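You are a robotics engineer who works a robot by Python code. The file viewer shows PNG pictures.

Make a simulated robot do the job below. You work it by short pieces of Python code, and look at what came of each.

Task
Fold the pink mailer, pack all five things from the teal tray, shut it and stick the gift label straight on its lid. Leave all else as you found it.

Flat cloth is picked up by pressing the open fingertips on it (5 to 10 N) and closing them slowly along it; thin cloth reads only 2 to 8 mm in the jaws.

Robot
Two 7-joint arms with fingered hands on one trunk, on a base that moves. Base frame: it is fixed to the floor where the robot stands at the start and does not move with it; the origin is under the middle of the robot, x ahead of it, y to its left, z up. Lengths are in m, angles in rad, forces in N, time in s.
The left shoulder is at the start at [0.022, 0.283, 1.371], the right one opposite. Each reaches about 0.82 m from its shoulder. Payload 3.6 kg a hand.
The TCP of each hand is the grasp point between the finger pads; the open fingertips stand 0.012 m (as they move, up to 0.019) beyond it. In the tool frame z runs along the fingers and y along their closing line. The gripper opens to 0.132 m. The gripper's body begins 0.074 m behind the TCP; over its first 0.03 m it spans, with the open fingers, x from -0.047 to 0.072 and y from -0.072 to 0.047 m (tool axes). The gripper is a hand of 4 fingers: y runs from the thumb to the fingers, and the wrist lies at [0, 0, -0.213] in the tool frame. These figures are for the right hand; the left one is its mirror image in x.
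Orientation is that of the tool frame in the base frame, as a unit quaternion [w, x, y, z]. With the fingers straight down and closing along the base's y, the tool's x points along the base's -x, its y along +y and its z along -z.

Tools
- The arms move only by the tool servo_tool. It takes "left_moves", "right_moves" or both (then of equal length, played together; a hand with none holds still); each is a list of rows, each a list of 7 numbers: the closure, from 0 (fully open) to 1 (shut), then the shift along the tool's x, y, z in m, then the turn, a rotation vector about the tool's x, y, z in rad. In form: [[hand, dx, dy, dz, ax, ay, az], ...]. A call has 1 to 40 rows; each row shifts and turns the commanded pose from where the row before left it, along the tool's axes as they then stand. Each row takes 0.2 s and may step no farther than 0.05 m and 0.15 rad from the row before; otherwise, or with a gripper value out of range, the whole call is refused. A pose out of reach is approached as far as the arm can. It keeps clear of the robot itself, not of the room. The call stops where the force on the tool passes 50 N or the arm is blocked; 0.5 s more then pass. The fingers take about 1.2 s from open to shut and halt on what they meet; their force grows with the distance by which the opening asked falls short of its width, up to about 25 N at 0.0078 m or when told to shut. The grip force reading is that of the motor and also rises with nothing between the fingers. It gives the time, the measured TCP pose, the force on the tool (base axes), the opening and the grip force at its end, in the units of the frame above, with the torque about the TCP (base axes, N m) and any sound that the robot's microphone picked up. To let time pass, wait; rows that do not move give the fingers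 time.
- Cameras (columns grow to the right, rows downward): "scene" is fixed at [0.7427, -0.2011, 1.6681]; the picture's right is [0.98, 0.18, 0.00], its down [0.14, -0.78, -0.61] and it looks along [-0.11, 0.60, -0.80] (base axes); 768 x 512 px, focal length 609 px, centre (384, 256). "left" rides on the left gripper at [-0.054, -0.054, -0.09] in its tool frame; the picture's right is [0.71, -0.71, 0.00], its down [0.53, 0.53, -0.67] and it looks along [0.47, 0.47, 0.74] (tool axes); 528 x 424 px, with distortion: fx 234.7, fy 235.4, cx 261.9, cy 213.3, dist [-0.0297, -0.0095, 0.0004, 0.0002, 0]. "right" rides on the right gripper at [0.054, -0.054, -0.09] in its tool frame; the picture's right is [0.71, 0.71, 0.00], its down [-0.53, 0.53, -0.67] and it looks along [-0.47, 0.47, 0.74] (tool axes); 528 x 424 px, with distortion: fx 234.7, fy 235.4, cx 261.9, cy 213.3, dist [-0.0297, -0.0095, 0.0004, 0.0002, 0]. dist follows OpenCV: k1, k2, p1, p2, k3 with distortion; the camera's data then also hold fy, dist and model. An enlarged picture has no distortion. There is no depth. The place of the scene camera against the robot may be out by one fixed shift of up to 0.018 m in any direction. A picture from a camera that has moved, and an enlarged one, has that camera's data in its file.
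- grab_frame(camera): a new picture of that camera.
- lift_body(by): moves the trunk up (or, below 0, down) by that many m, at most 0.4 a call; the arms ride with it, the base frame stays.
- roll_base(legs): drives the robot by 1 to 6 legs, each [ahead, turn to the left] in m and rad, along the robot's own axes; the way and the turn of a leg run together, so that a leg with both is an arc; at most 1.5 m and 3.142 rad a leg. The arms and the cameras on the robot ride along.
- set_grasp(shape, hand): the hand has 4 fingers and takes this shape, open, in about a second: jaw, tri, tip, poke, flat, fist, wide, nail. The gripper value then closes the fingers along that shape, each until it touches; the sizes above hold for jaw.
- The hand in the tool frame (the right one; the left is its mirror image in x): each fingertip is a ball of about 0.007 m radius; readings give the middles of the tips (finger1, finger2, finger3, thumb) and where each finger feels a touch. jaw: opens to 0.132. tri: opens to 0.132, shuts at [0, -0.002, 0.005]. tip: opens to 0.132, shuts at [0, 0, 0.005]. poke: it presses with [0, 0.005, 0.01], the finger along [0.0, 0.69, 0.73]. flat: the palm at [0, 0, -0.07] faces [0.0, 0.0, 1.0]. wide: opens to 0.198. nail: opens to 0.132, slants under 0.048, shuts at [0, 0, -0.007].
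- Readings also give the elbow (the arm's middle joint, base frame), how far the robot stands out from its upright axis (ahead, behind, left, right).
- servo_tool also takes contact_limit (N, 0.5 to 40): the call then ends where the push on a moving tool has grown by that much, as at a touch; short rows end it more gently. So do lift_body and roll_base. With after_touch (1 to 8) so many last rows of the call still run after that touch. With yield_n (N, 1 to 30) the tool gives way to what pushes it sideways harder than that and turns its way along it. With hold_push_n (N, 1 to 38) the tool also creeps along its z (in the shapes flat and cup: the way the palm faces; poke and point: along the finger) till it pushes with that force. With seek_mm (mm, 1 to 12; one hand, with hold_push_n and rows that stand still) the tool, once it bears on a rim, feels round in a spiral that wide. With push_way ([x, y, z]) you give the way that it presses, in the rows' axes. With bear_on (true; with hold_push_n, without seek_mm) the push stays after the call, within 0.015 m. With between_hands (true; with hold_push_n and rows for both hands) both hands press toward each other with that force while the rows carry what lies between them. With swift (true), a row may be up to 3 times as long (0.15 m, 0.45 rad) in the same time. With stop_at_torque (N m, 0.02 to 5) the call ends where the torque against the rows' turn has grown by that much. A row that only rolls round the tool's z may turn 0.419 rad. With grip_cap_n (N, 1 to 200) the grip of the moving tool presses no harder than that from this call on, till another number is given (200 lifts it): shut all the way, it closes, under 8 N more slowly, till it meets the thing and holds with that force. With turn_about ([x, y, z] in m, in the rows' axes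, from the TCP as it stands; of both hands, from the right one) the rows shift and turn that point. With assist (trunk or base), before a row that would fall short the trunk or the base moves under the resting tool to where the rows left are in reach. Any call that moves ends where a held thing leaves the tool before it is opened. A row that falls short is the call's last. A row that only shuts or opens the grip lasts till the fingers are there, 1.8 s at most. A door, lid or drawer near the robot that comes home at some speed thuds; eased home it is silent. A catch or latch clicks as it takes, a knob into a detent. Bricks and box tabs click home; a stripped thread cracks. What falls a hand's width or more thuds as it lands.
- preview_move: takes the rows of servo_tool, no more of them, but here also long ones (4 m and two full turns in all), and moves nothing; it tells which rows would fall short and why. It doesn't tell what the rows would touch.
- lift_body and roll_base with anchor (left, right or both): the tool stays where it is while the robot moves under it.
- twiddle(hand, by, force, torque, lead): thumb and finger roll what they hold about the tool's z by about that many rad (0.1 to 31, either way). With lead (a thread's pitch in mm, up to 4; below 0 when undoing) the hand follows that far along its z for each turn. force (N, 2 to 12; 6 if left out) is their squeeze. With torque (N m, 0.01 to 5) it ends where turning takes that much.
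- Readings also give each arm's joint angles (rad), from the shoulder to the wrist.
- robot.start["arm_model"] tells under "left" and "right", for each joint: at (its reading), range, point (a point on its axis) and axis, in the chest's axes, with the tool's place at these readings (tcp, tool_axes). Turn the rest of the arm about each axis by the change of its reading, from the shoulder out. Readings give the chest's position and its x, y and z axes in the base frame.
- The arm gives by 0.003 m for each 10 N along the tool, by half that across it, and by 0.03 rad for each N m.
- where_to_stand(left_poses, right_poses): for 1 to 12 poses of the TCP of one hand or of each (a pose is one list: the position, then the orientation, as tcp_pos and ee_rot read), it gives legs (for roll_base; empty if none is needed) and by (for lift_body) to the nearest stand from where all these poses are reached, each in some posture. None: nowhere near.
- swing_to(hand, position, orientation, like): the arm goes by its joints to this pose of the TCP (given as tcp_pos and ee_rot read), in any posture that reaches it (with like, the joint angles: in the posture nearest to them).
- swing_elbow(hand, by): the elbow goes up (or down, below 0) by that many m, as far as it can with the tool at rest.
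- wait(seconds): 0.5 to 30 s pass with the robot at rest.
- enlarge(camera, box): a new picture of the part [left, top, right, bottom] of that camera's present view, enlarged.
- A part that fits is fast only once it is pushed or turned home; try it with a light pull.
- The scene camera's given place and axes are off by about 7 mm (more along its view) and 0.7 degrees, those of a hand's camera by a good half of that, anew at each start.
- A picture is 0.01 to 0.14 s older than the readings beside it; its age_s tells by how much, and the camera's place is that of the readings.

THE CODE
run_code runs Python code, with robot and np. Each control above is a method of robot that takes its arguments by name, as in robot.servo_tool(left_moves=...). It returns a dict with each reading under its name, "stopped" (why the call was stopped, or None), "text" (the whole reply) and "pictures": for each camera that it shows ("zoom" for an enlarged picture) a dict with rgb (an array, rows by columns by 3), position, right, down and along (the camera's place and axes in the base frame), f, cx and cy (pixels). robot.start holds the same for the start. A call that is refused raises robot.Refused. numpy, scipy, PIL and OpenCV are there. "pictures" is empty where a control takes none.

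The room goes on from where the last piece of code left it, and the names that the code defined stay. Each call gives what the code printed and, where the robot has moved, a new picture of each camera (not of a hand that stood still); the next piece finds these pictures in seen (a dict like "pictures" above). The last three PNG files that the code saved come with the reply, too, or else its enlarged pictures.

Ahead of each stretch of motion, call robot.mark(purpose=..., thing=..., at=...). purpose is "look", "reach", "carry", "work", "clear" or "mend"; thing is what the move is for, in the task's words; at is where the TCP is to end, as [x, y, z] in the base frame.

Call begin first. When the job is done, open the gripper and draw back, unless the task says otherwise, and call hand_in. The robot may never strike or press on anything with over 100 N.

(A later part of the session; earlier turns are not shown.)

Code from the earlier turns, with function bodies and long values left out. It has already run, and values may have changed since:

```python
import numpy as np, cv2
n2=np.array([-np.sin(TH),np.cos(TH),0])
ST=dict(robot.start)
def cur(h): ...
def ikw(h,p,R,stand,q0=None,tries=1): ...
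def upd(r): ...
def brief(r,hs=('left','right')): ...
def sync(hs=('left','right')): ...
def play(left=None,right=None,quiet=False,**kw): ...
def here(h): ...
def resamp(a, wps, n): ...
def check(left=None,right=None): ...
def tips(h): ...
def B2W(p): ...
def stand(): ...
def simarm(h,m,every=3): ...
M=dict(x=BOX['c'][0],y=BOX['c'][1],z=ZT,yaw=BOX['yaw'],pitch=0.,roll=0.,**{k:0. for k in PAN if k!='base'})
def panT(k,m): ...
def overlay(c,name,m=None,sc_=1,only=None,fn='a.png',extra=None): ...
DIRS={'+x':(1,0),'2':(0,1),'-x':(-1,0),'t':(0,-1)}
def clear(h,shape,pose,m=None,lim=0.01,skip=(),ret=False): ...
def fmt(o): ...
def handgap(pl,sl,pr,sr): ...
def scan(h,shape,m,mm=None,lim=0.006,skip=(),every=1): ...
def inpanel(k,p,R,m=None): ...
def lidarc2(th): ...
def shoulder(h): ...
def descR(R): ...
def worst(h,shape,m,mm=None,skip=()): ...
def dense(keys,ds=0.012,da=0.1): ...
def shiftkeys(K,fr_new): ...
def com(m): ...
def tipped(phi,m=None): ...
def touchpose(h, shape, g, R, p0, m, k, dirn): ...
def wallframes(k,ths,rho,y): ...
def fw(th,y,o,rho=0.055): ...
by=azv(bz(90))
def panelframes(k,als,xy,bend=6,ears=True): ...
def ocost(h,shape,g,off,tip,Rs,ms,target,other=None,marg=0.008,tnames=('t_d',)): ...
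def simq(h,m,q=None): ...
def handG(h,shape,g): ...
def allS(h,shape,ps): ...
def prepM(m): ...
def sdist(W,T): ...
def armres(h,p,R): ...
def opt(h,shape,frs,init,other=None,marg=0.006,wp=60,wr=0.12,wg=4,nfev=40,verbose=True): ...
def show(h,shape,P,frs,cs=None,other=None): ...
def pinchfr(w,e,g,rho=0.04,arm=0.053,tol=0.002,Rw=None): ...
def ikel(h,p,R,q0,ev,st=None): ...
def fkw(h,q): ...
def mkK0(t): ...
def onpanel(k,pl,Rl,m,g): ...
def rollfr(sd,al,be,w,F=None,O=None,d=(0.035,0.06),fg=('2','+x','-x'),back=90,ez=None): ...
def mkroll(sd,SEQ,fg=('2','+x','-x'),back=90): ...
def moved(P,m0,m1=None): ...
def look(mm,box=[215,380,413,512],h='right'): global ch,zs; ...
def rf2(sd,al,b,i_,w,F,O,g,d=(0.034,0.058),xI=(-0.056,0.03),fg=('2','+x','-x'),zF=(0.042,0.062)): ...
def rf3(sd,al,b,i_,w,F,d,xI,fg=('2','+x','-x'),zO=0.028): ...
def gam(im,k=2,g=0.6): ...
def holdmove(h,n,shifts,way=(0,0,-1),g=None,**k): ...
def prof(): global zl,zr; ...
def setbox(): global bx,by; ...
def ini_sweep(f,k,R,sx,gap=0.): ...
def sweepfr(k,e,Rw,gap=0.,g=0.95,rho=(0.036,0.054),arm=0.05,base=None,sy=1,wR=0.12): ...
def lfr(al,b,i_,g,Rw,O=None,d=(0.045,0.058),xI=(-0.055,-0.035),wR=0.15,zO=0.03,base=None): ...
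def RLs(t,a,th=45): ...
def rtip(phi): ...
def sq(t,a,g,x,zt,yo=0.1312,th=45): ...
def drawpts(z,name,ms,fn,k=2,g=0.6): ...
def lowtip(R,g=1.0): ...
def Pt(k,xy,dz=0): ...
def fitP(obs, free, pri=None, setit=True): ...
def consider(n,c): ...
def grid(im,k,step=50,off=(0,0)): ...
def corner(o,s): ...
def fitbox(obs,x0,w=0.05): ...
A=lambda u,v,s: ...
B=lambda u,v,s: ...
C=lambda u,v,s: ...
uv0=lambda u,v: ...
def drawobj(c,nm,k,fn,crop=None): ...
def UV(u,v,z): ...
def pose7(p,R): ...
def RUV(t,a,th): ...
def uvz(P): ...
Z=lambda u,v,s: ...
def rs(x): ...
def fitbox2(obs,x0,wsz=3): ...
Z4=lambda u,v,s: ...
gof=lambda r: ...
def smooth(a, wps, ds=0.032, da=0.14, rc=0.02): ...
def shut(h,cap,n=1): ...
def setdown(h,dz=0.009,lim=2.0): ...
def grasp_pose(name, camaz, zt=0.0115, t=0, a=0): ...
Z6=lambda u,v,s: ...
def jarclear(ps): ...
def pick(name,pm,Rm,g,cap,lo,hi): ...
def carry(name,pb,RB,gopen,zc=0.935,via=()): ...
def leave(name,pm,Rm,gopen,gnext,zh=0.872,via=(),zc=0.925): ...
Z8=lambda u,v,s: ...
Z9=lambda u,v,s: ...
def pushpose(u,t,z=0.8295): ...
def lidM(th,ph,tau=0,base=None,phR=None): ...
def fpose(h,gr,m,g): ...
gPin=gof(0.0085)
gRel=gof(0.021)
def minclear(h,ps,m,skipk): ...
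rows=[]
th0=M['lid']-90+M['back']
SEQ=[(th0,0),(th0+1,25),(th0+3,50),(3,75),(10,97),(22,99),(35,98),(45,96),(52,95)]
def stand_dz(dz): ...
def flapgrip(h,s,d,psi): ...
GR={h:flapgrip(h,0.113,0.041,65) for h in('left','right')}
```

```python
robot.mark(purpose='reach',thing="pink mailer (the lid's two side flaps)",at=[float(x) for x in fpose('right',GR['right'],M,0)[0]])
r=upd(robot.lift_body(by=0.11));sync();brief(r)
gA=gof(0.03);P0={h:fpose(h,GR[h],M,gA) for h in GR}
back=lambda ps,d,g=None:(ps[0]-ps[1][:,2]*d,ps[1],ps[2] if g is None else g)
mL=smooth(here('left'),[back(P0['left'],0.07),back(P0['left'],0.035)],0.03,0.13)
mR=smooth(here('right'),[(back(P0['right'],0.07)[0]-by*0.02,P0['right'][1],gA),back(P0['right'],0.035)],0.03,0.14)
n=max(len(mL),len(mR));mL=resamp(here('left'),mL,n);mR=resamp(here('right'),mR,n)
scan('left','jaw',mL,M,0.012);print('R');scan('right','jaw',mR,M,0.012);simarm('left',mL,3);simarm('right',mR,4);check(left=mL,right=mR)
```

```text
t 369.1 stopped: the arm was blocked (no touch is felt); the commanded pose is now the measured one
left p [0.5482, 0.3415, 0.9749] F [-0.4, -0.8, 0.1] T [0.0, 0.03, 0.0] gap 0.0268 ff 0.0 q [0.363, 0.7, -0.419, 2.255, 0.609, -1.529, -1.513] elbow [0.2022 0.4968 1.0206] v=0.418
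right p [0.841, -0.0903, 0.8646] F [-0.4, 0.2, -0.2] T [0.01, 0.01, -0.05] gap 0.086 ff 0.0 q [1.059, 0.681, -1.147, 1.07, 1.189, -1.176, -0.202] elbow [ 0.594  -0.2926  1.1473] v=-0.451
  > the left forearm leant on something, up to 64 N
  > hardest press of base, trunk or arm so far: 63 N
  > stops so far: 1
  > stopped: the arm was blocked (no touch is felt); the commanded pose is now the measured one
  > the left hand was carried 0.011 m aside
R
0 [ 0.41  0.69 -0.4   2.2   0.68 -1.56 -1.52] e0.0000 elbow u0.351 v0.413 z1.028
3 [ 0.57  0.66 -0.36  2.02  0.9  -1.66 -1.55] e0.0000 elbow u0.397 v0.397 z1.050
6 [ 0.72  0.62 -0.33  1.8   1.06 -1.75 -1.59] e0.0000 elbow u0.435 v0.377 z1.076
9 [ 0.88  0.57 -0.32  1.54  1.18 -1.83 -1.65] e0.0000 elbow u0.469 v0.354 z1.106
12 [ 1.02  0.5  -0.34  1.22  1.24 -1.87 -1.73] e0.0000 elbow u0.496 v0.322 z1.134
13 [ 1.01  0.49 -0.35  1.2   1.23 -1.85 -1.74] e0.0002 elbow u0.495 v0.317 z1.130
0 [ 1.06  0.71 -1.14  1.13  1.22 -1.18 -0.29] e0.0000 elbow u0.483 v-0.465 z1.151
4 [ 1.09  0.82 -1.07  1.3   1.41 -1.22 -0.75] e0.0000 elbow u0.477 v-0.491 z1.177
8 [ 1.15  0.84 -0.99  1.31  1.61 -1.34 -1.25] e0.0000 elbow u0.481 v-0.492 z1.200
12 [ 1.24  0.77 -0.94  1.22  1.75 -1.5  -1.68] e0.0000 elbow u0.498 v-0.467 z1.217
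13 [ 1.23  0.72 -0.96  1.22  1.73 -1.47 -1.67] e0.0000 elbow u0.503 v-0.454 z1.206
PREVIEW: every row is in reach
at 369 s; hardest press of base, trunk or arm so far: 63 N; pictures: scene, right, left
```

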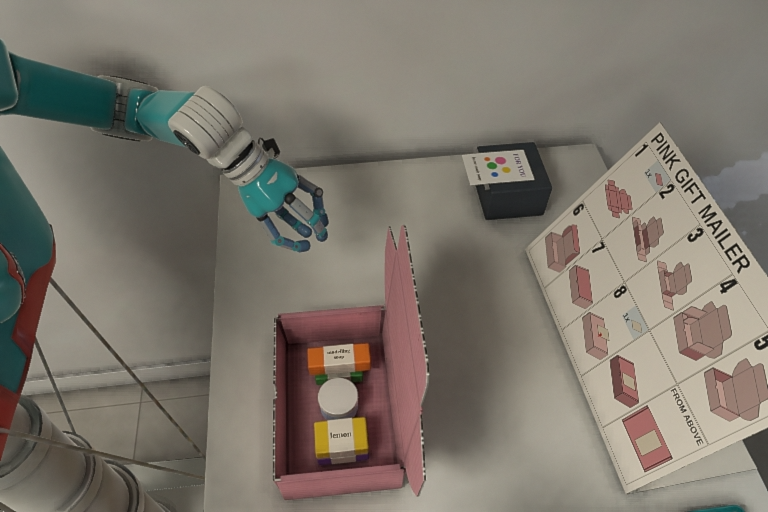

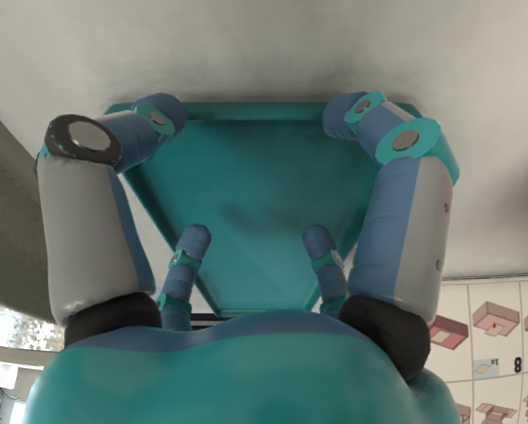

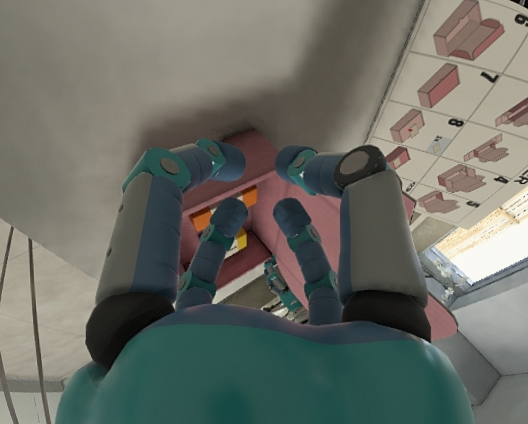

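```python
print(ST['chest position'],ST['trunk travel left (down, up)'],ST['robot x, y, heading'])
robot.mark(purpose='mend',thing='left elbow (away from the wall)',at=[float(x) for x in cur('left')[0]])
r=upd(robot.swing_elbow(hand='left',by=-0.05));sync();brief(r,('left',))
```

```text
[0.1891, 0.0056, 1.2396] [-0.517, 0.159] [0.1912, 0.0074, 0.288]
t 370.2 stopped: None
left p [0.5479, 0.3429, 0.975] F [-0.3, -0.1, -0.8] T [0.0, -0.01, 0.02] gap 0.0268 ff 0.0 q [0.283, 0.456, -0.248, 2.248, 0.494, -1.674, -1.747] elbow [0.2006 0.4365 0.9775] v=0.360
  > the left forearm leant on something, up to 7 N
  > hardest press of base, trunk or arm so far: 63 N
  > stops so far: 1
at 370 s; hardest press of base, trunk or arm so far: 63 N; pictures: scene
```

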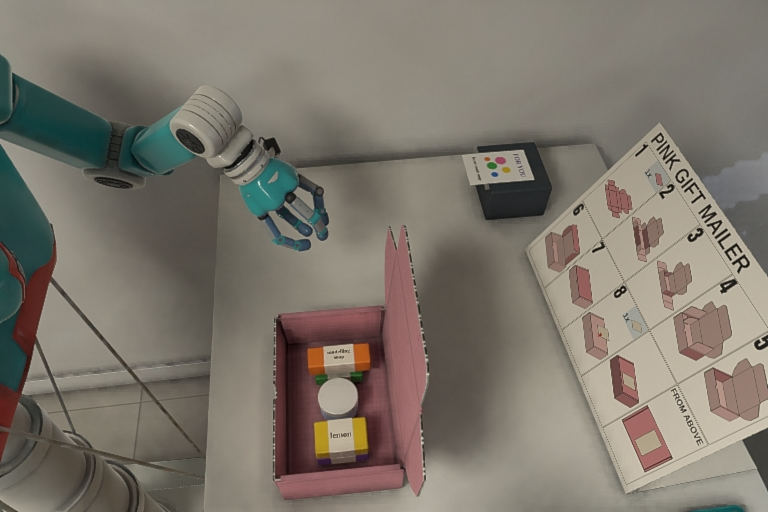

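```python
def elv(): return float(np.array(ST['left_elbow'])@n2)
def maxv(p,R,dz=0):
    w=p-0.213*R[:,2];s=shoulder('left')+[0,0,dz];d=np.linalg.norm(w-s);return round(float((w+s)@n2/2+np.sqrt(max(0.308**2-d*d/4,0))),3)
def guarded(left,right=None,chunk=5,lim=0.385,**kw):
    n=max(len(left),len(right or []));left=list(left)+[left[-1]]*(n-len(left))
    if right: right=list(right)+[right[-1]]*(n-len(right))
    for i in range(0,n,chunk):
        r=play(left=left[i:i+chunk],right=right[i:i+chunk] if right else None,quiet=True,**kw);print(i,'elbow v %.3f'%elv(),ST['left_joint angles'],r['stopped'],[l for l in r['text'].split('\n') if 'leant' in l or 'heard' in l])
        if r['stopped'] or (elv()>lim and i+chunk<n): print('halted at',i+chunk);return False
    brief(r);return True
RLa=RLs(18,-95,45);pLa=B2W([0.092,0.238,0.142])
RRa=P0['right'][1];pRa=B2W([0.09,-0.245,0.142])
mL=smooth(here('left'),[(B2W([0.05,0.235,0.145]),RLs(24,-55,45),gA),(pLa,RLa,gA)],0.03,0.13,rc=0.03)
mR=smooth(here('right'),[(B2W([0.125,-0.275,0.09]),RUV(12,40,-105),gA),(pRa,RRa,gA)],0.03,0.15,rc=0.03)
n=max(len(mL),len(mR));mL=resamp(here('left'),mL,n);mR=resamp(here('right'),mR,n)
scan('left','jaw',mL,M,0.01);print('R');scan('right','jaw',mR,M,0.01);simarm('left',mL,3);print([maxv(p,R) for p,R,g in mL]);print(np.linalg.norm(pLa-0.213*RLa[:,2]-shoulder('left')));check(left=mL,right=mR)
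```

```text
R
0 [ 0.3   0.45 -0.23  2.19  0.55 -1.68 -1.76] e0.0000 elbow u0.329 v0.359 z0.981
3 [ 0.42  0.45 -0.16  1.98  0.71 -1.74 -1.81] e0.0000 elbow u0.366 v0.356 z0.999
6 [ 0.56  0.45 -0.14  1.72  0.82 -1.8  -1.87] e0.0000 elbow u0.404 v0.349 z1.023
9 [ 0.71  0.45 -0.15  1.44  0.88 -1.86 -1.93] e0.0000 elbow u0.441 v0.336 z1.053
11 [ 0.84  0.43 -0.18  1.2   0.9  -1.88 -1.99] e0.0000 elbow u0.469 v0.322 z1.081
[0.49, 0.488, 0.485, 0.482, 0.477, 0.47, 0.463, 0.454, 0.444, 0.432, 0.415, 0.4]
0.5362081777329852
PREVIEW: every row is in reach
at 370 s; hardest press of base, trunk or arm so far: 63 N; pictures: scene
```

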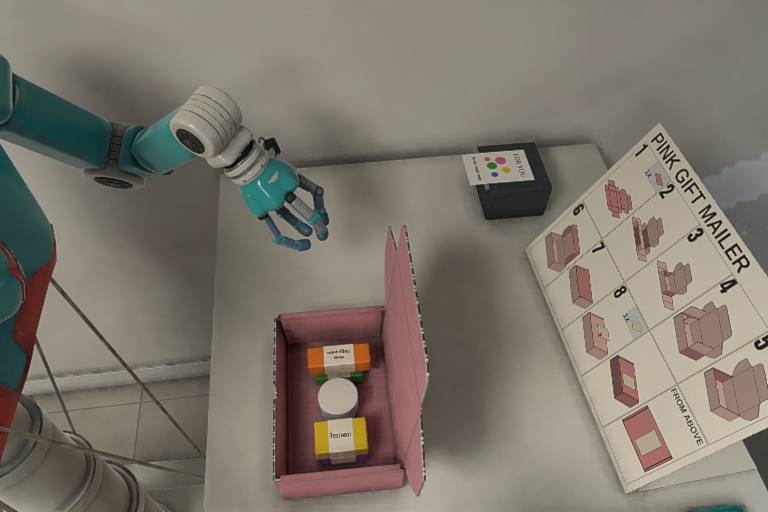

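```python
RLa=RLs(20,-72,45);pLa=B2W([0.118,0.238,0.142])
mL=smooth(here('left'),[(B2W([0.06,0.235,0.145]),RLs(28,-42,45),gA),(pLa,RLa,gA)],0.03,0.13,rc=0.03)
n=max(len(mL),len(mR));mL=resamp(here('left'),mL,n);mR=resamp(here('right'),mR,n)
scan('left','jaw',mL,M,0.01);simarm('left',mL,4);print(maxv(pLa,RLa))
robot.mark(purpose='reach',thing="pink mailer (the lid's two side flaps)",at=[float(x) for x in pRa])
if check(left=mL,right=mR): guarded(mL,mR,chunk=6)
```

```text
0 [ 0.31  0.45 -0.22  2.18  0.55 -1.67 -1.77] e0.0000 elbow u0.331 v0.360 z0.982
4 [ 0.46  0.46 -0.15  1.88  0.72 -1.69 -1.85] e0.0000 elbow u0.378 v0.355 z1.006
8 [ 0.66  0.45 -0.15  1.53  0.82 -1.74 -1.94] e0.0000 elbow u0.429 v0.341 z1.041
11 [ 0.82  0.43 -0.17  1.21  0.86 -1.76 -2.02] e0.0000 elbow u0.466 v0.323 z1.078
0.404
PREVIEW: every row is in reach
0 elbow v 0.351 [0.531, 0.457, -0.141, 1.778, 0.761, -1.71, -1.88] None []
6 elbow v 0.323 [0.836, 0.426, -0.159, 1.213, 0.846, -1.766, -2.03] None []
t 374.1 stopped: None
left p [0.6693, 0.4084, 0.9639] F [0.1, 0.4, 0.3] T [0.0, 0.0, 0.0] gap 0.0459 ff 0.1 q [0.836, 0.426, -0.159, 1.213, 0.846, -1.766, -2.03] elbow [0.3524 0.4428 1.0755] v=0.323
right p [0.7763, -0.0644, 0.9642] F [-0.2, -0.6, -0.4] T [0.04, 0.0, 0.0] gap 0.0481 ff 0.0 q [1.073, 0.822, -0.974, 1.189, 1.728, -1.393, -1.88] elbow [ 0.595  -0.3352  1.1746] v=-0.492
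  > left joints allow a turn about the tool's z of: [1.047, -5.411]
  > right joints allow a turn about the tool's z of: [4.887, -1.047]
  > hardest press of base, trunk or arm so far: 63 N
  > stops so far: 1
at 374 s; hardest press of base, trunk or arm so far: 63 N; pictures: scene, right, left
```

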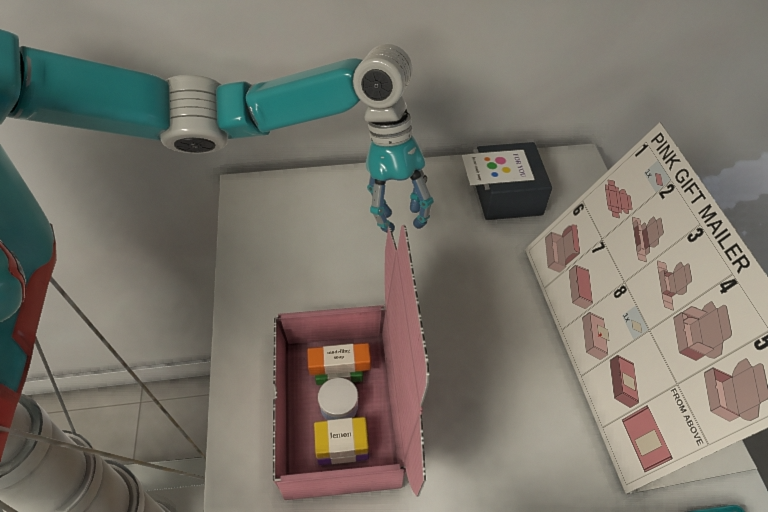

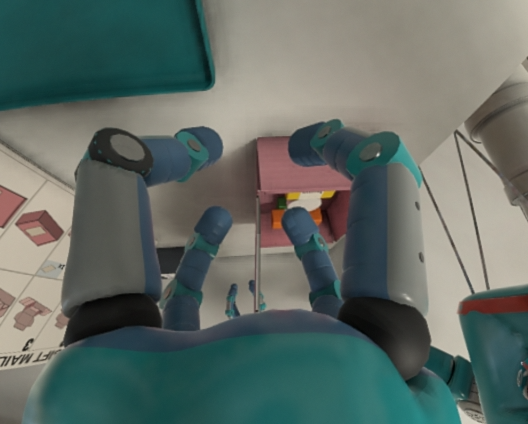

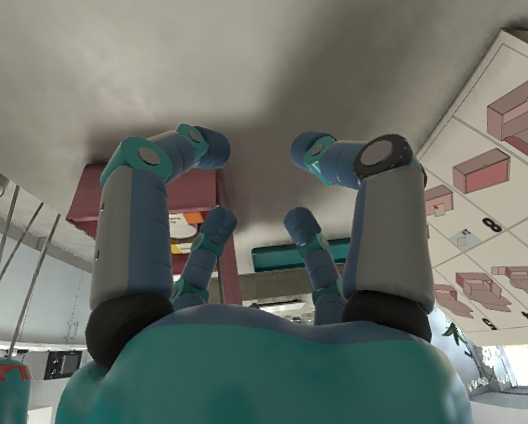

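```python
robot.mark(purpose='reach',thing="pink mailer (the lid's two side flaps)",at=[float(x) for x in cur('right')[0]+[0,0,0.09]])
r=upd(robot.lift_body(by=0.09));sync();brief(r);print(ST['chest position'])
cl=robot.grab_frame(camera='left')['pictures']['left'];cr=robot.grab_frame(camera='right')['pictures']['right']
zl=robot.enlarge(camera='left',box=[100,120,340,320])['pictures']['zoom'];zr=robot.enlarge(camera='right',box=[170,100,410,300])['pictures']['zoom']
overlay(zl,'left',M,sc_=2,fn='a.png');overlay(zr,'right',M,sc_=2,fn='b.png')
```

```text
t 375.8 stopped: None
left p [0.6696, 0.4074, 1.0524] F [0.1, 0.2, -0.1] T [0.01, 0.0, 0.01] gap 0.0459 ff 0.1 q [0.866, 0.548, -0.363, 1.206, 1.047, -1.651, -1.951] elbow [0.3442 0.4682 1.1855] v=0.350
right p [0.7755, -0.0642, 1.0516] F [1.3, 0.4, -0.5] T [-0.02, 0.0, 0.03] gap 0.0481 ff 0.1 q [0.929, 0.681, -0.613, 1.171, 1.438, -1.599, -1.883] elbow [ 0.5827 -0.3178  1.2182] v=-0.472
  > hardest press of base, trunk or arm so far: 63 N
  > stops so far: 1
[0.1876, 0.0077, 1.3307]
at 376 s; hardest press of base, trunk or arm so far: 63 N; pictures: scene, right, left, a.png, b.png
```

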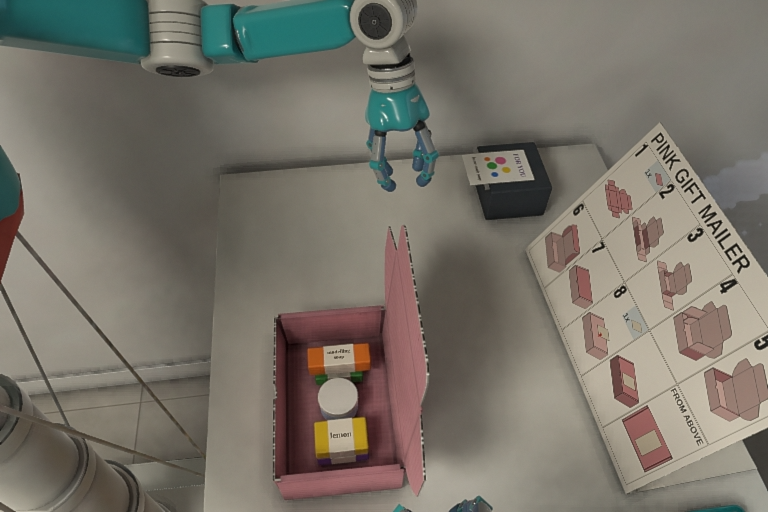

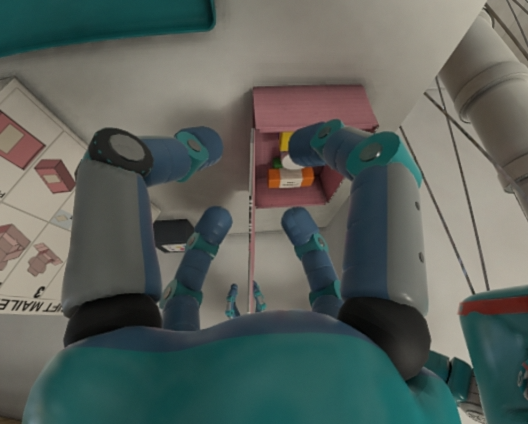

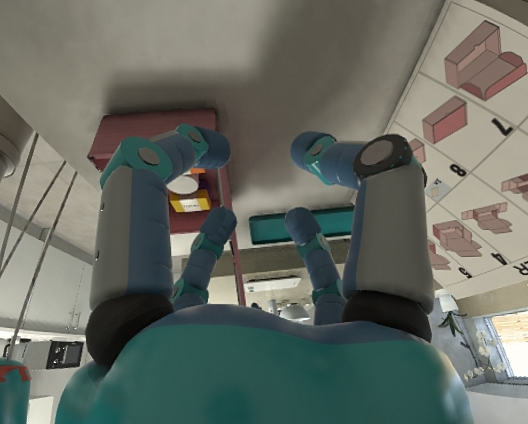

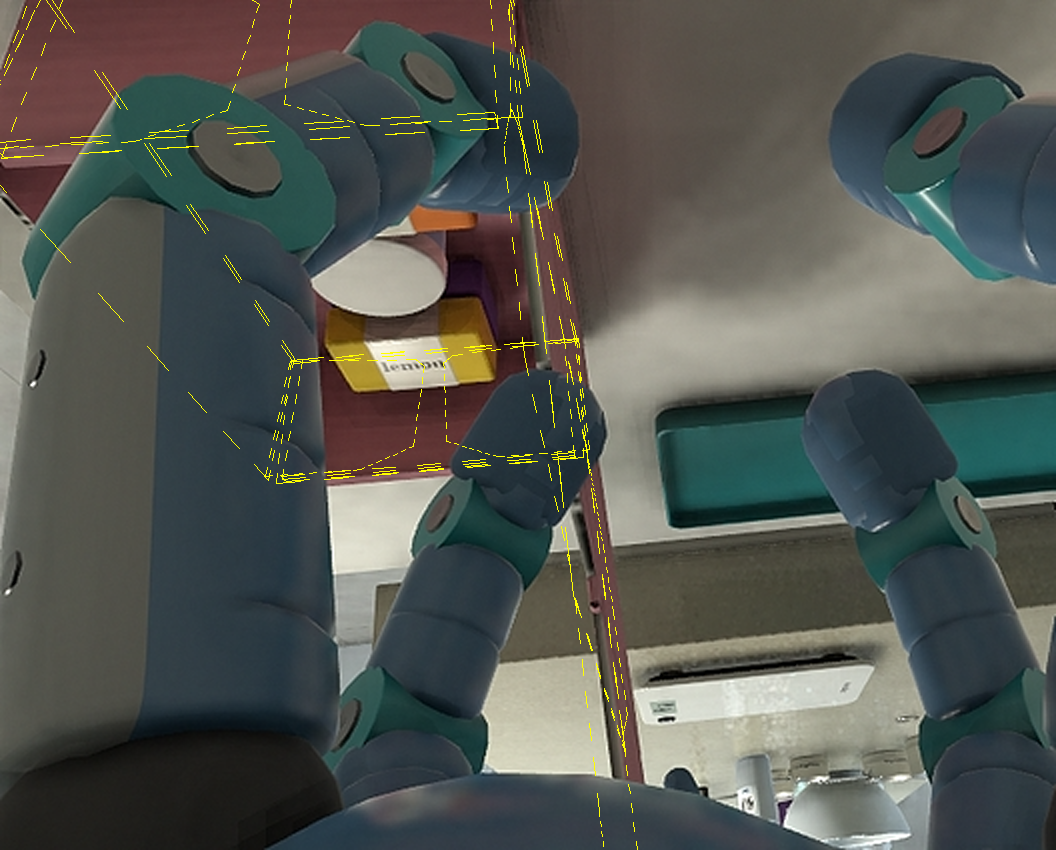

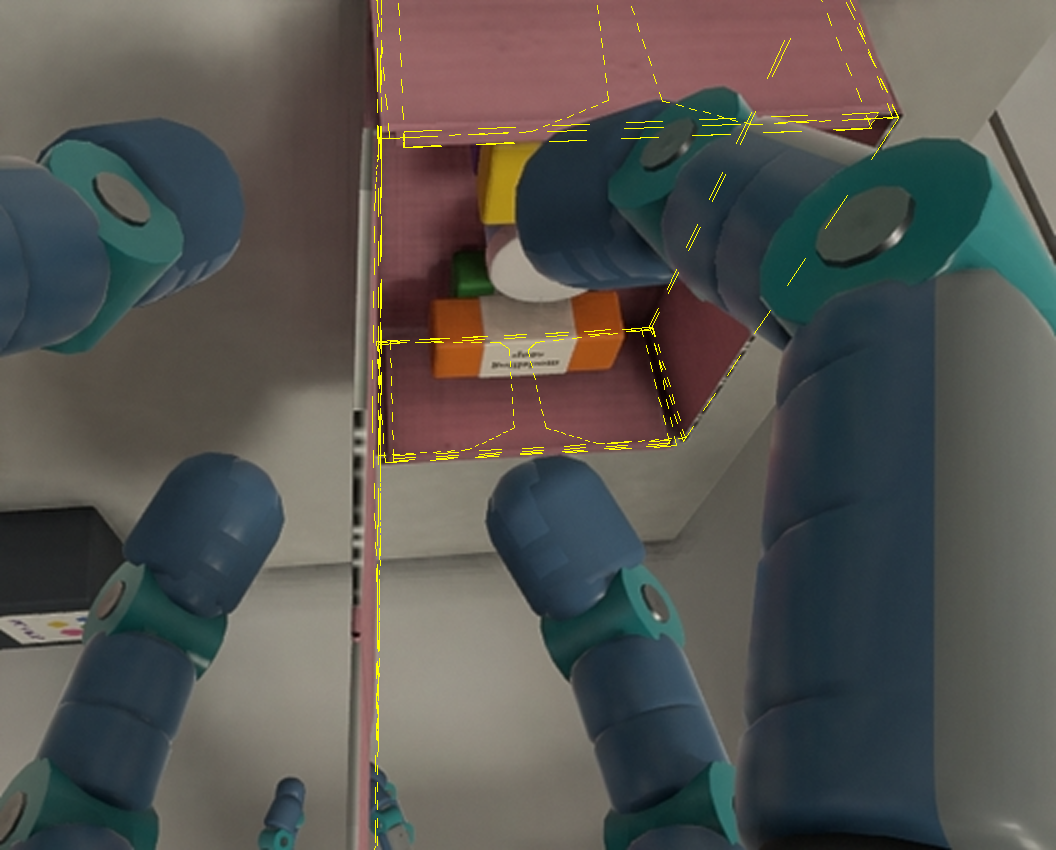

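```python
s=0.5;hz=-0.0012
obs=[(zr,'right',358*s,410*s,'flR',(0.27,-0.1735),hz),(zr,'right',365*s,190*s,'flR',(0.2155,-0.1735),hz),(zr,'right',356*s,634*s,'lid',(0.2972,-0.104),hz),(zr,'right',902*s,116*s,'front',(-0.1485,-0.117),hz),(zr,'right',686*s,440*s,'front',(-0.1485,0.117),hz),
(zr,'right',404*s,148*s,'bR',(0.073,-0.2),-0.0024),(zl,'left',542*s,368*s,'flL',(0.27,0.1735),hz),(zl,'left',595*s,605*s,'lid',(0.2972,0.104),hz)]
zs=robot.enlarge(camera='scene',box=[255,290,435,510])['pictures']['zoom']
obs+=[(zs,'scene',455*s,111*s,'oL',(-0.0775,0.1934),hz),(zs,'scene',947*s,72*s,'oL',(0.0775,0.1934),hz),(zs,'scene',460*s,897*s,'oR',(-0.0775,-0.1934),-0.0024),(zs,'scene',1039*s,843*s,'oR',(0.0775,-0.1934),-0.0024),(zs,'scene',442*s,125*s,'front',(-0.1485,0.117),hz),(zs,'scene',436*s,884*s,'front',(-0.1485,-0.117),hz)]
fitP(obs,['x','y','yaw','lid','back','front'],pri={'back':(86,1.0)})
th0=M['lid']-90+M['back'];print(th0)
SEQ=[(th0,0),(th0+0.5,20),(th0+1.5,40),(th0+3,60),(1,80),(6,96),(16,100),(28,99),(40,97),(50,95)]
gPinC=1.0
FP={h:[fpose(h,GR[h],lidM(*a),gPinC) for a in SEQ] for h in GR}
AP={h:smooth(here(h),[back(fpose(h,GR[h],M,gA),0.05),fpose(h,GR[h],M,gA)],0.022,0.12,rc=0.02) for h in GR}
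n=max(len(v) for v in AP.values());AP={h:resamp(here(h),AP[h],n) for h in AP}
for h in GR:
    print(h);scan(h,'jaw',AP[h],M,0.008);q=None
    for (q,e,el) in simq(h,AP[h]+dense(FP[h],0.012,0.1))[n-1::4]: print(np.round(q,2),'e%.4f'%e,uvz(el))
```

```text
{'x': 0.6229, 'y': 0.1461, 'yaw': 16.1, 'lid': -1.8, 'back': 86.5, 'front': 85.5} res mm [-0.9  0.4 -0.4  0.4  1.1 -0.4  0.4 -0.  -0.6  0.1  0.   0.9  0.3 -2.7 -0.6 -2.2  0.6  1.5  0.5  1.3 -2.2  0.2  0.1 -1.   0.2  1.  -0.2  0. ]
-5.314913080601869
left
[ 0.89  0.36 -0.4   1.02  1.09 -1.65 -1.91] e0.0000 [0.4773 0.2933 1.1751]
[ 0.74  0.39 -0.38  1.34  0.97 -1.62 -1.45] e0.0000 [0.4462 0.3117 1.1402]
[ 0.64  0.36 -0.38  1.57  0.77 -1.62 -1.03] e0.0000 [0.4212 0.3109 1.114 ]
[ 0.57  0.29 -0.41  1.71  0.52 -1.66 -0.64] e0.0000 [0.4033 0.2933 1.0937]
[ 0.52  0.19 -0.47  1.79  0.23 -1.71 -0.29] e0.0000 [0.3864 0.2644 1.0764]
[ 0.4   0.11 -0.6   1.86 -0.13 -1.67  0.04] e0.0000 [0.3489 0.2431 1.0532]
[ 0.2   0.19 -0.79  1.94 -0.47 -1.38  0.25] e0.0000 [0.2863 0.2719 1.032 ]
[ 0.07  0.27 -0.93  1.82 -0.92 -1.08  0.58] e0.0000 [0.241  0.2948 1.0268]
right
[ 0.97  0.47 -0.7   1.03  1.36 -1.49 -1.83] e0.0000 [ 0.4862 -0.4056  1.2013]
[ 0.85  0.55 -0.69  1.36  1.21 -1.41 -1.29] e0.0000 [ 0.4609 -0.4378  1.1785]
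[ 0.78  0.56 -0.7   1.58  0.99 -1.4  -0.8 ] e0.0000 [ 0.4447 -0.4461  1.1614]
[ 0.73  0.5  -0.73  1.72  0.74 -1.48 -0.34] e0.0000 [ 0.4367 -0.4334  1.144 ]
[ 0.7   0.4  -0.77  1.78  0.46 -1.62  0.05] e0.0000 [ 0.4301 -0.4051  1.1242]
[ 0.62  0.3  -0.87  1.84  0.11 -1.69  0.42] e0.0000 [ 0.408  -0.3802  1.097 ]
[ 0.48  0.35 -1.09  1.91 -0.31 -1.56  0.62] e0.0000 [ 0.3669 -0.3986  1.0727]
[ 0.39  0.37 -1.28  1.79 -0.75 -1.42  0.86] e0.0000 [ 0.335  -0.4093  1.0588]
at 376 s; hardest press of base, trunk or arm so far: 63 N; pictures: 673_zoom.png
```

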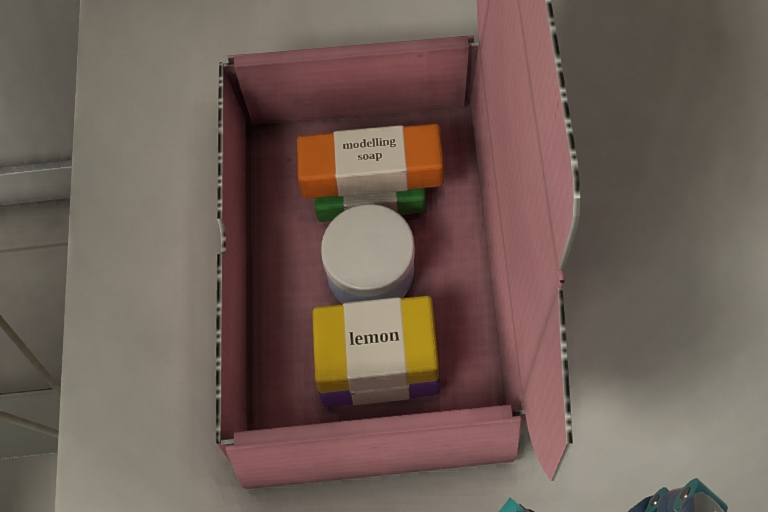

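```python
robot.mark(purpose='reach',thing="pink mailer (pinch the lid's two side flaps)",at=[float(x) for x in AP['right'][-1][0]])
if check(left=AP['left'],right=AP['right']):
    r=play(left=AP['left'],right=AP['right'],quiet=True);print(r['stopped'],ST['left_ft_force'],ST['right_ft_force'],elv())
    for h in GR: print(h,np.round(inpanel('flL' if h=='left' else 'flR',*cur(h))[0]-GR[h][0],4))
    if not r['stopped'] and max(np.linalg.norm(ST[h+'_ft_force']) for h in GR)<3:
        play(left=[(here('left')[0],here('left')[1],1.0)],right=[(here('right')[0],here('right')[1],1.0)],grip_cap_n=25)
for h in GR:
    Rk,t=panT('flL' if h=='left' else 'flR',M);print(h,np.round((tips(h)-t)@Rk,4))
zl=robot.enlarge(camera='left',box=[160,100,370,300])['pictures']['zoom'];zr=robot.enlarge(camera='right',box=[160,100,370,300])['pictures']['zoom']
overlay(zl,'left',M,sc_=1.5,fn='b.png');overlay(zr,'right',M,sc_=1.5,fn='c.png')
zs=robot.enlarge(camera='scene',box=[200,190,560,512])['pictures']['zoom'];overlay(zs,'scene',M,sc_=2,fn='a.png')
```

```text
PREVIEW: every row is in reach
None [0.0, 0.4, -0.2] [0.8, 0.3, -0.3] 0.2958087460515999
left [ 0.0024  0.0014 -0.0002]
right [ 0.001   0.0004 -0.0021]
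t 380.5 stopped: None
left p [0.6702, 0.3189, 1.0126] F [0.5, -1.1, -0.6] T [-0.03, 0.06, -0.01] gap 0.0048 ff 24.9 q [0.897, 0.372, -0.401, 1.031, 1.1, -1.655, -1.901] elbow [0.3723 0.4184 1.1765] v=0.294
right p [0.7543, 0.027, 1.0094] F [-0.3, 0.8, -0.7] T [0.04, -0.03, -0.03] gap 0.0053 ff 25.2 q [0.976, 0.466, -0.691, 1.037, 1.349, -1.497, -1.82] elbow [ 0.5818 -0.2494  1.2005] v=-0.406
  > left_touch: [[-0.005, -0.0025, 0.0063], [0.0022, 0.0049, 0.0071], [0.0053, 0.0024, 0.0074], [-0.0012, -0.0051, 0.0043]]
  > right_touch: [[0.0071, -0.0033, 0.0038], [-0.0028, 0.0065, 0.0039], [-0.0039, 0.0009, 0.0052], [0.0021, -0.0033, 0.0039]]
  > left joints allow a turn about the tool's z of: [1.047, -5.411]
  > right joints allow a turn about the tool's z of: [4.887, -1.047]
  > hardest press of base, trunk or arm so far: 63 N
  > stops so far: 1
left [[ 0.2641  0.1553  0.0018]
 [ 0.2667  0.1464  0.0026]
 [ 0.2688  0.1456 -0.008 ]
 [ 0.2635  0.1561 -0.0073]]
right [[ 0.2601 -0.1551  0.0044]
 [ 0.2656 -0.1437  0.0044]
 [ 0.2642 -0.1438 -0.0071]
 [ 0.2609 -0.1539 -0.007 ]]
at 381 s; hardest press of base, trunk or arm so far: 63 N; pictures: scene, right, left, b.png, c.png, a.png
```

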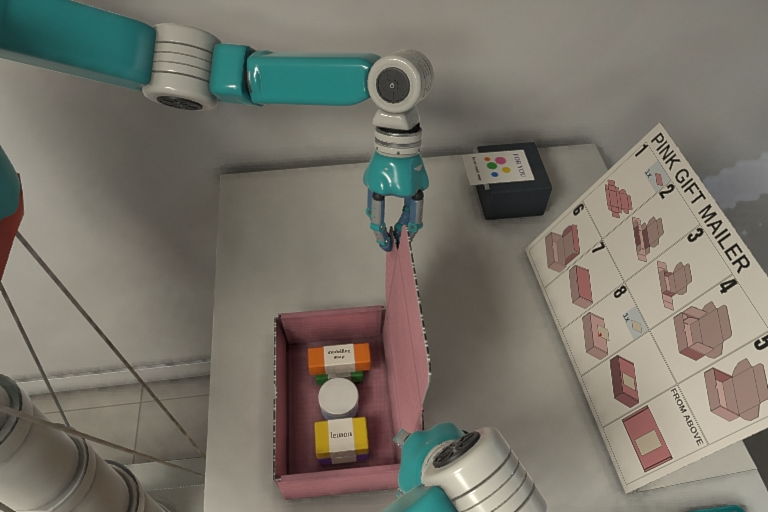

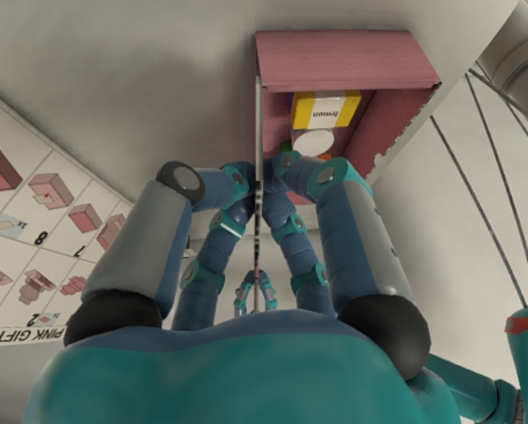

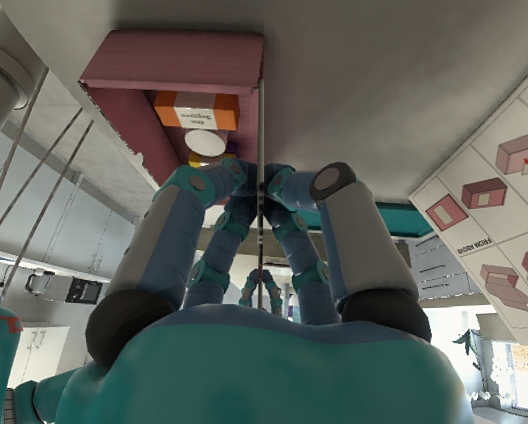

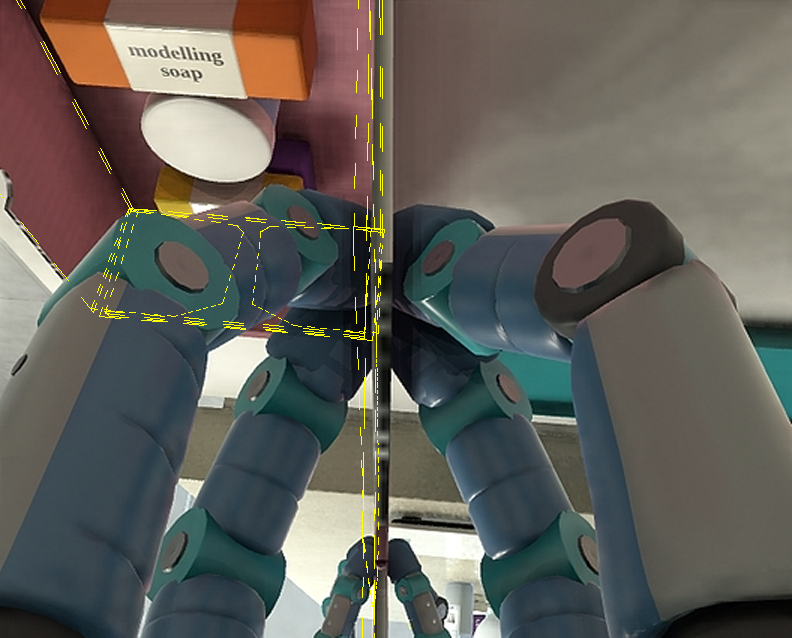

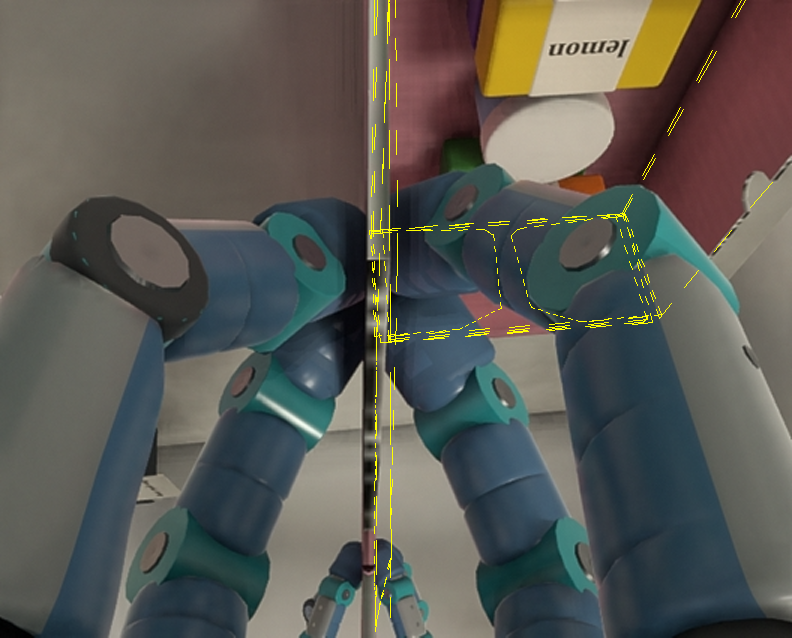

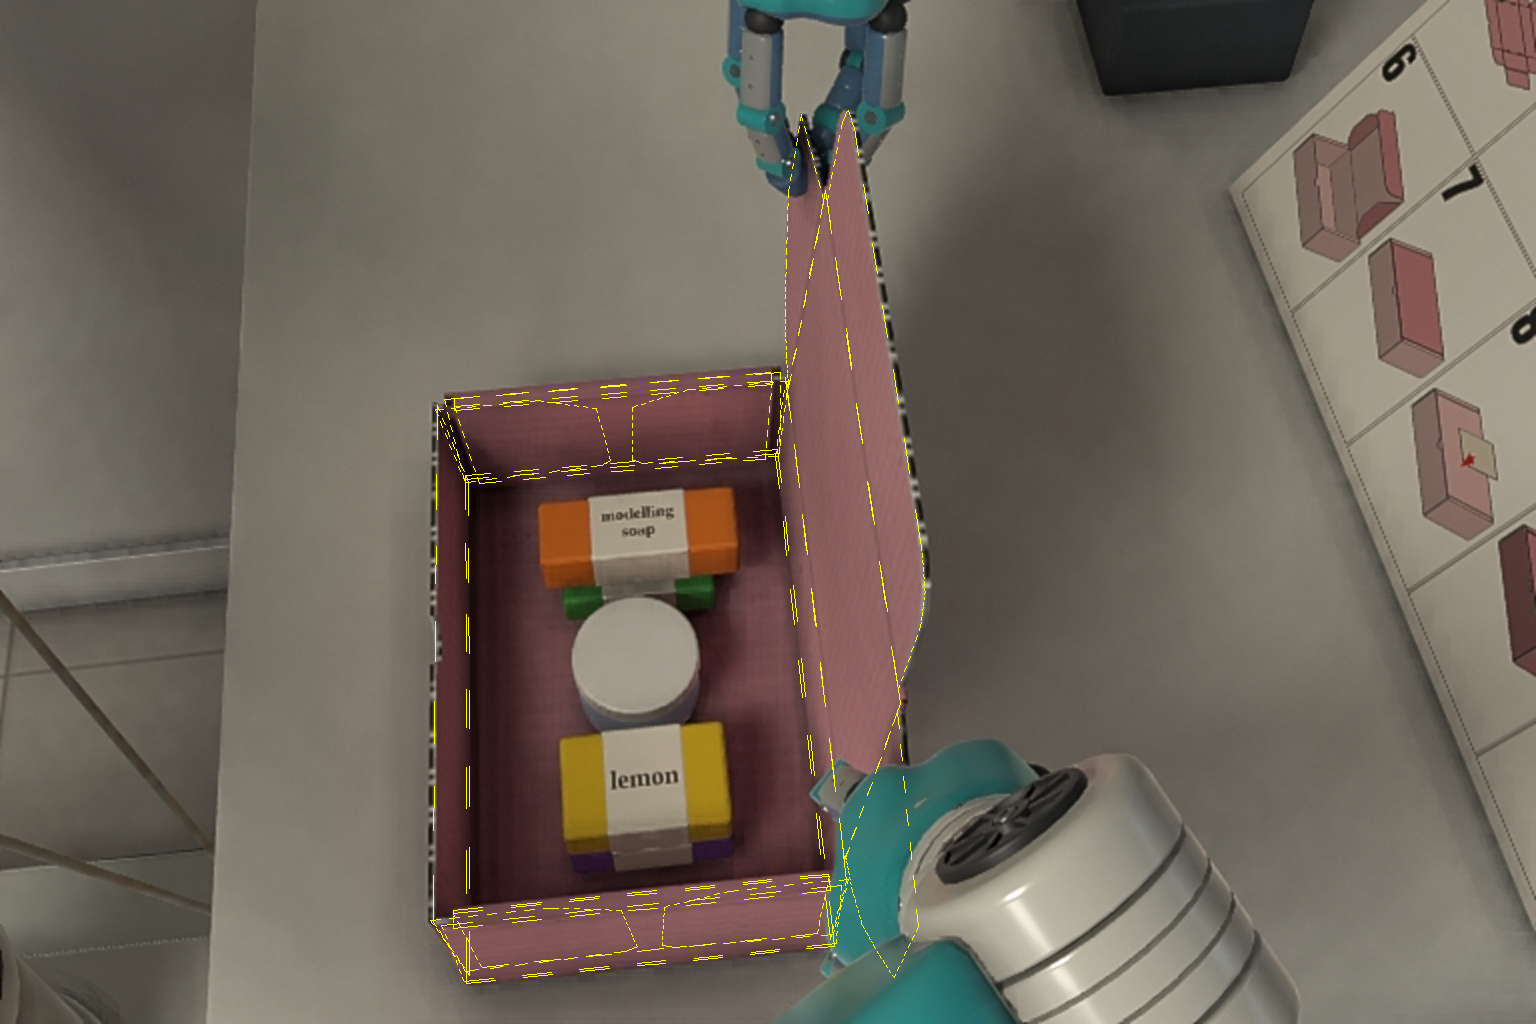

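```python
for h in GR:
    k='flL' if h=='left' else 'flR';Rk,t=panT(k,M);c=((tips(h)-t)@Rk).mean(0);pl,Rl=inpanel(k,*cur(h));pl[2]+=-0.0012-c[2];print(h,np.round(pl-GR[h][0],4));GR[h]=(pl,GR[h][1])
sync()
def seqpath(h,S,step=6.5):
    out=[]
    for a,b in zip(S[:-1],S[1:]):
        n=int(np.ceil(np.hypot(a[0]-b[0],a[1]-b[1])/step))
        out+=[fpose(h,GR[h],lidM(a[0]+(b[0]-a[0])*t,a[1]+(b[1]-a[1])*t),1.0) for t in np.arange(1,n+1)/n]
    return out
S1=[(th0,0),(th0+0.5,19),(th0+1.5,38),(th0+3,57),(1,76),(6,95),(12,99)]
m={h:seqpath(h,S1) for h in GR};print(len(m['left']))
robot.mark(purpose='work',thing="pink mailer (fold the lid's side flaps in)",at=[float(x) for x in m['right'][-1][0]])
if check(**m): play(**m)
M.update(lidM(12,99))
for h in GR:
    Rk,t=panT('flL' if h=='left' else 'flR',M);print(h,np.round((tips(h)-t)@Rk,4))
cl=robot.grab_frame(camera='left')['pictures']['left'];cr=robot.grab_frame(camera='right')['pictures']['right']
overlay(cl,'left',M,sc_=2,fn='b.png');overlay(cr,'right',M,sc_=2,fn='c.png')
zs=robot.enlarge(camera='scene',box=[200,190,560,512])['pictures']['zoom'];overlay(zs,'scene',M,sc_=2,fn='a.png')
```

```text
left [0.0033 0.0008 0.0003]
right [ 0.0001  0.0012 -0.0005]
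18
PREVIEW: every row is in reach
t 384.6 stopped: None
left p [0.6072, 0.2478, 1.0023] F [0.2, 1.3, 2.8] T [-0.16, 0.02, -0.1] gap 0.0048 ff 24.6 q [0.387, 0.103, -0.609, 1.885, -0.159, -1.676, 0.059] elbow [0.2579 0.3282 1.0504] v=0.240
right p [0.6673, 0.0496, 1.0017] F [1.3, -2.6, -1.9] T [0.06, 0.13, 0.02] gap 0.0048 ff 25.0 q [0.602, 0.29, -0.86, 1.857, 0.066, -1.709, 0.421] elbow [ 0.4957 -0.247   1.0934] v=-0.379
  > left_touch: [[-0.0054, -0.0041, 0.0084], [0.0027, 0.0049, 0.0089], [0.0049, 0.0037, 0.0072], [-0.0019, -0.0048, 0.0042]]
  > right_touch: [[0.0056, -0.0027, 0.0069], [-0.0027, 0.006, 0.0066], [-0.0042, 0.0021, 0.007], [0.0015, -0.004, 0.0044]]
  > left joints allow a turn about the tool's z of: [4.887, -0.698]
  > right joints allow a turn about the tool's z of: [1.571, -4.887]
  > hardest press of base, trunk or arm so far: 63 N
  > stops so far: 1
left [[ 0.2649  0.1555  0.0031]
 [ 0.2674  0.1465  0.0039]
 [ 0.269   0.1467 -0.0065]
 [ 0.2643  0.1563 -0.0059]]
right [[ 0.2627 -0.1534  0.0009]
 [ 0.2676 -0.1427  0.0022]
 [ 0.2667 -0.1441 -0.0082]
 [ 0.2637 -0.153  -0.0088]]
at 385 s; hardest press of base, trunk or arm so far: 63 N; pictures: scene, right, left, b.png, c.png, a.png
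```

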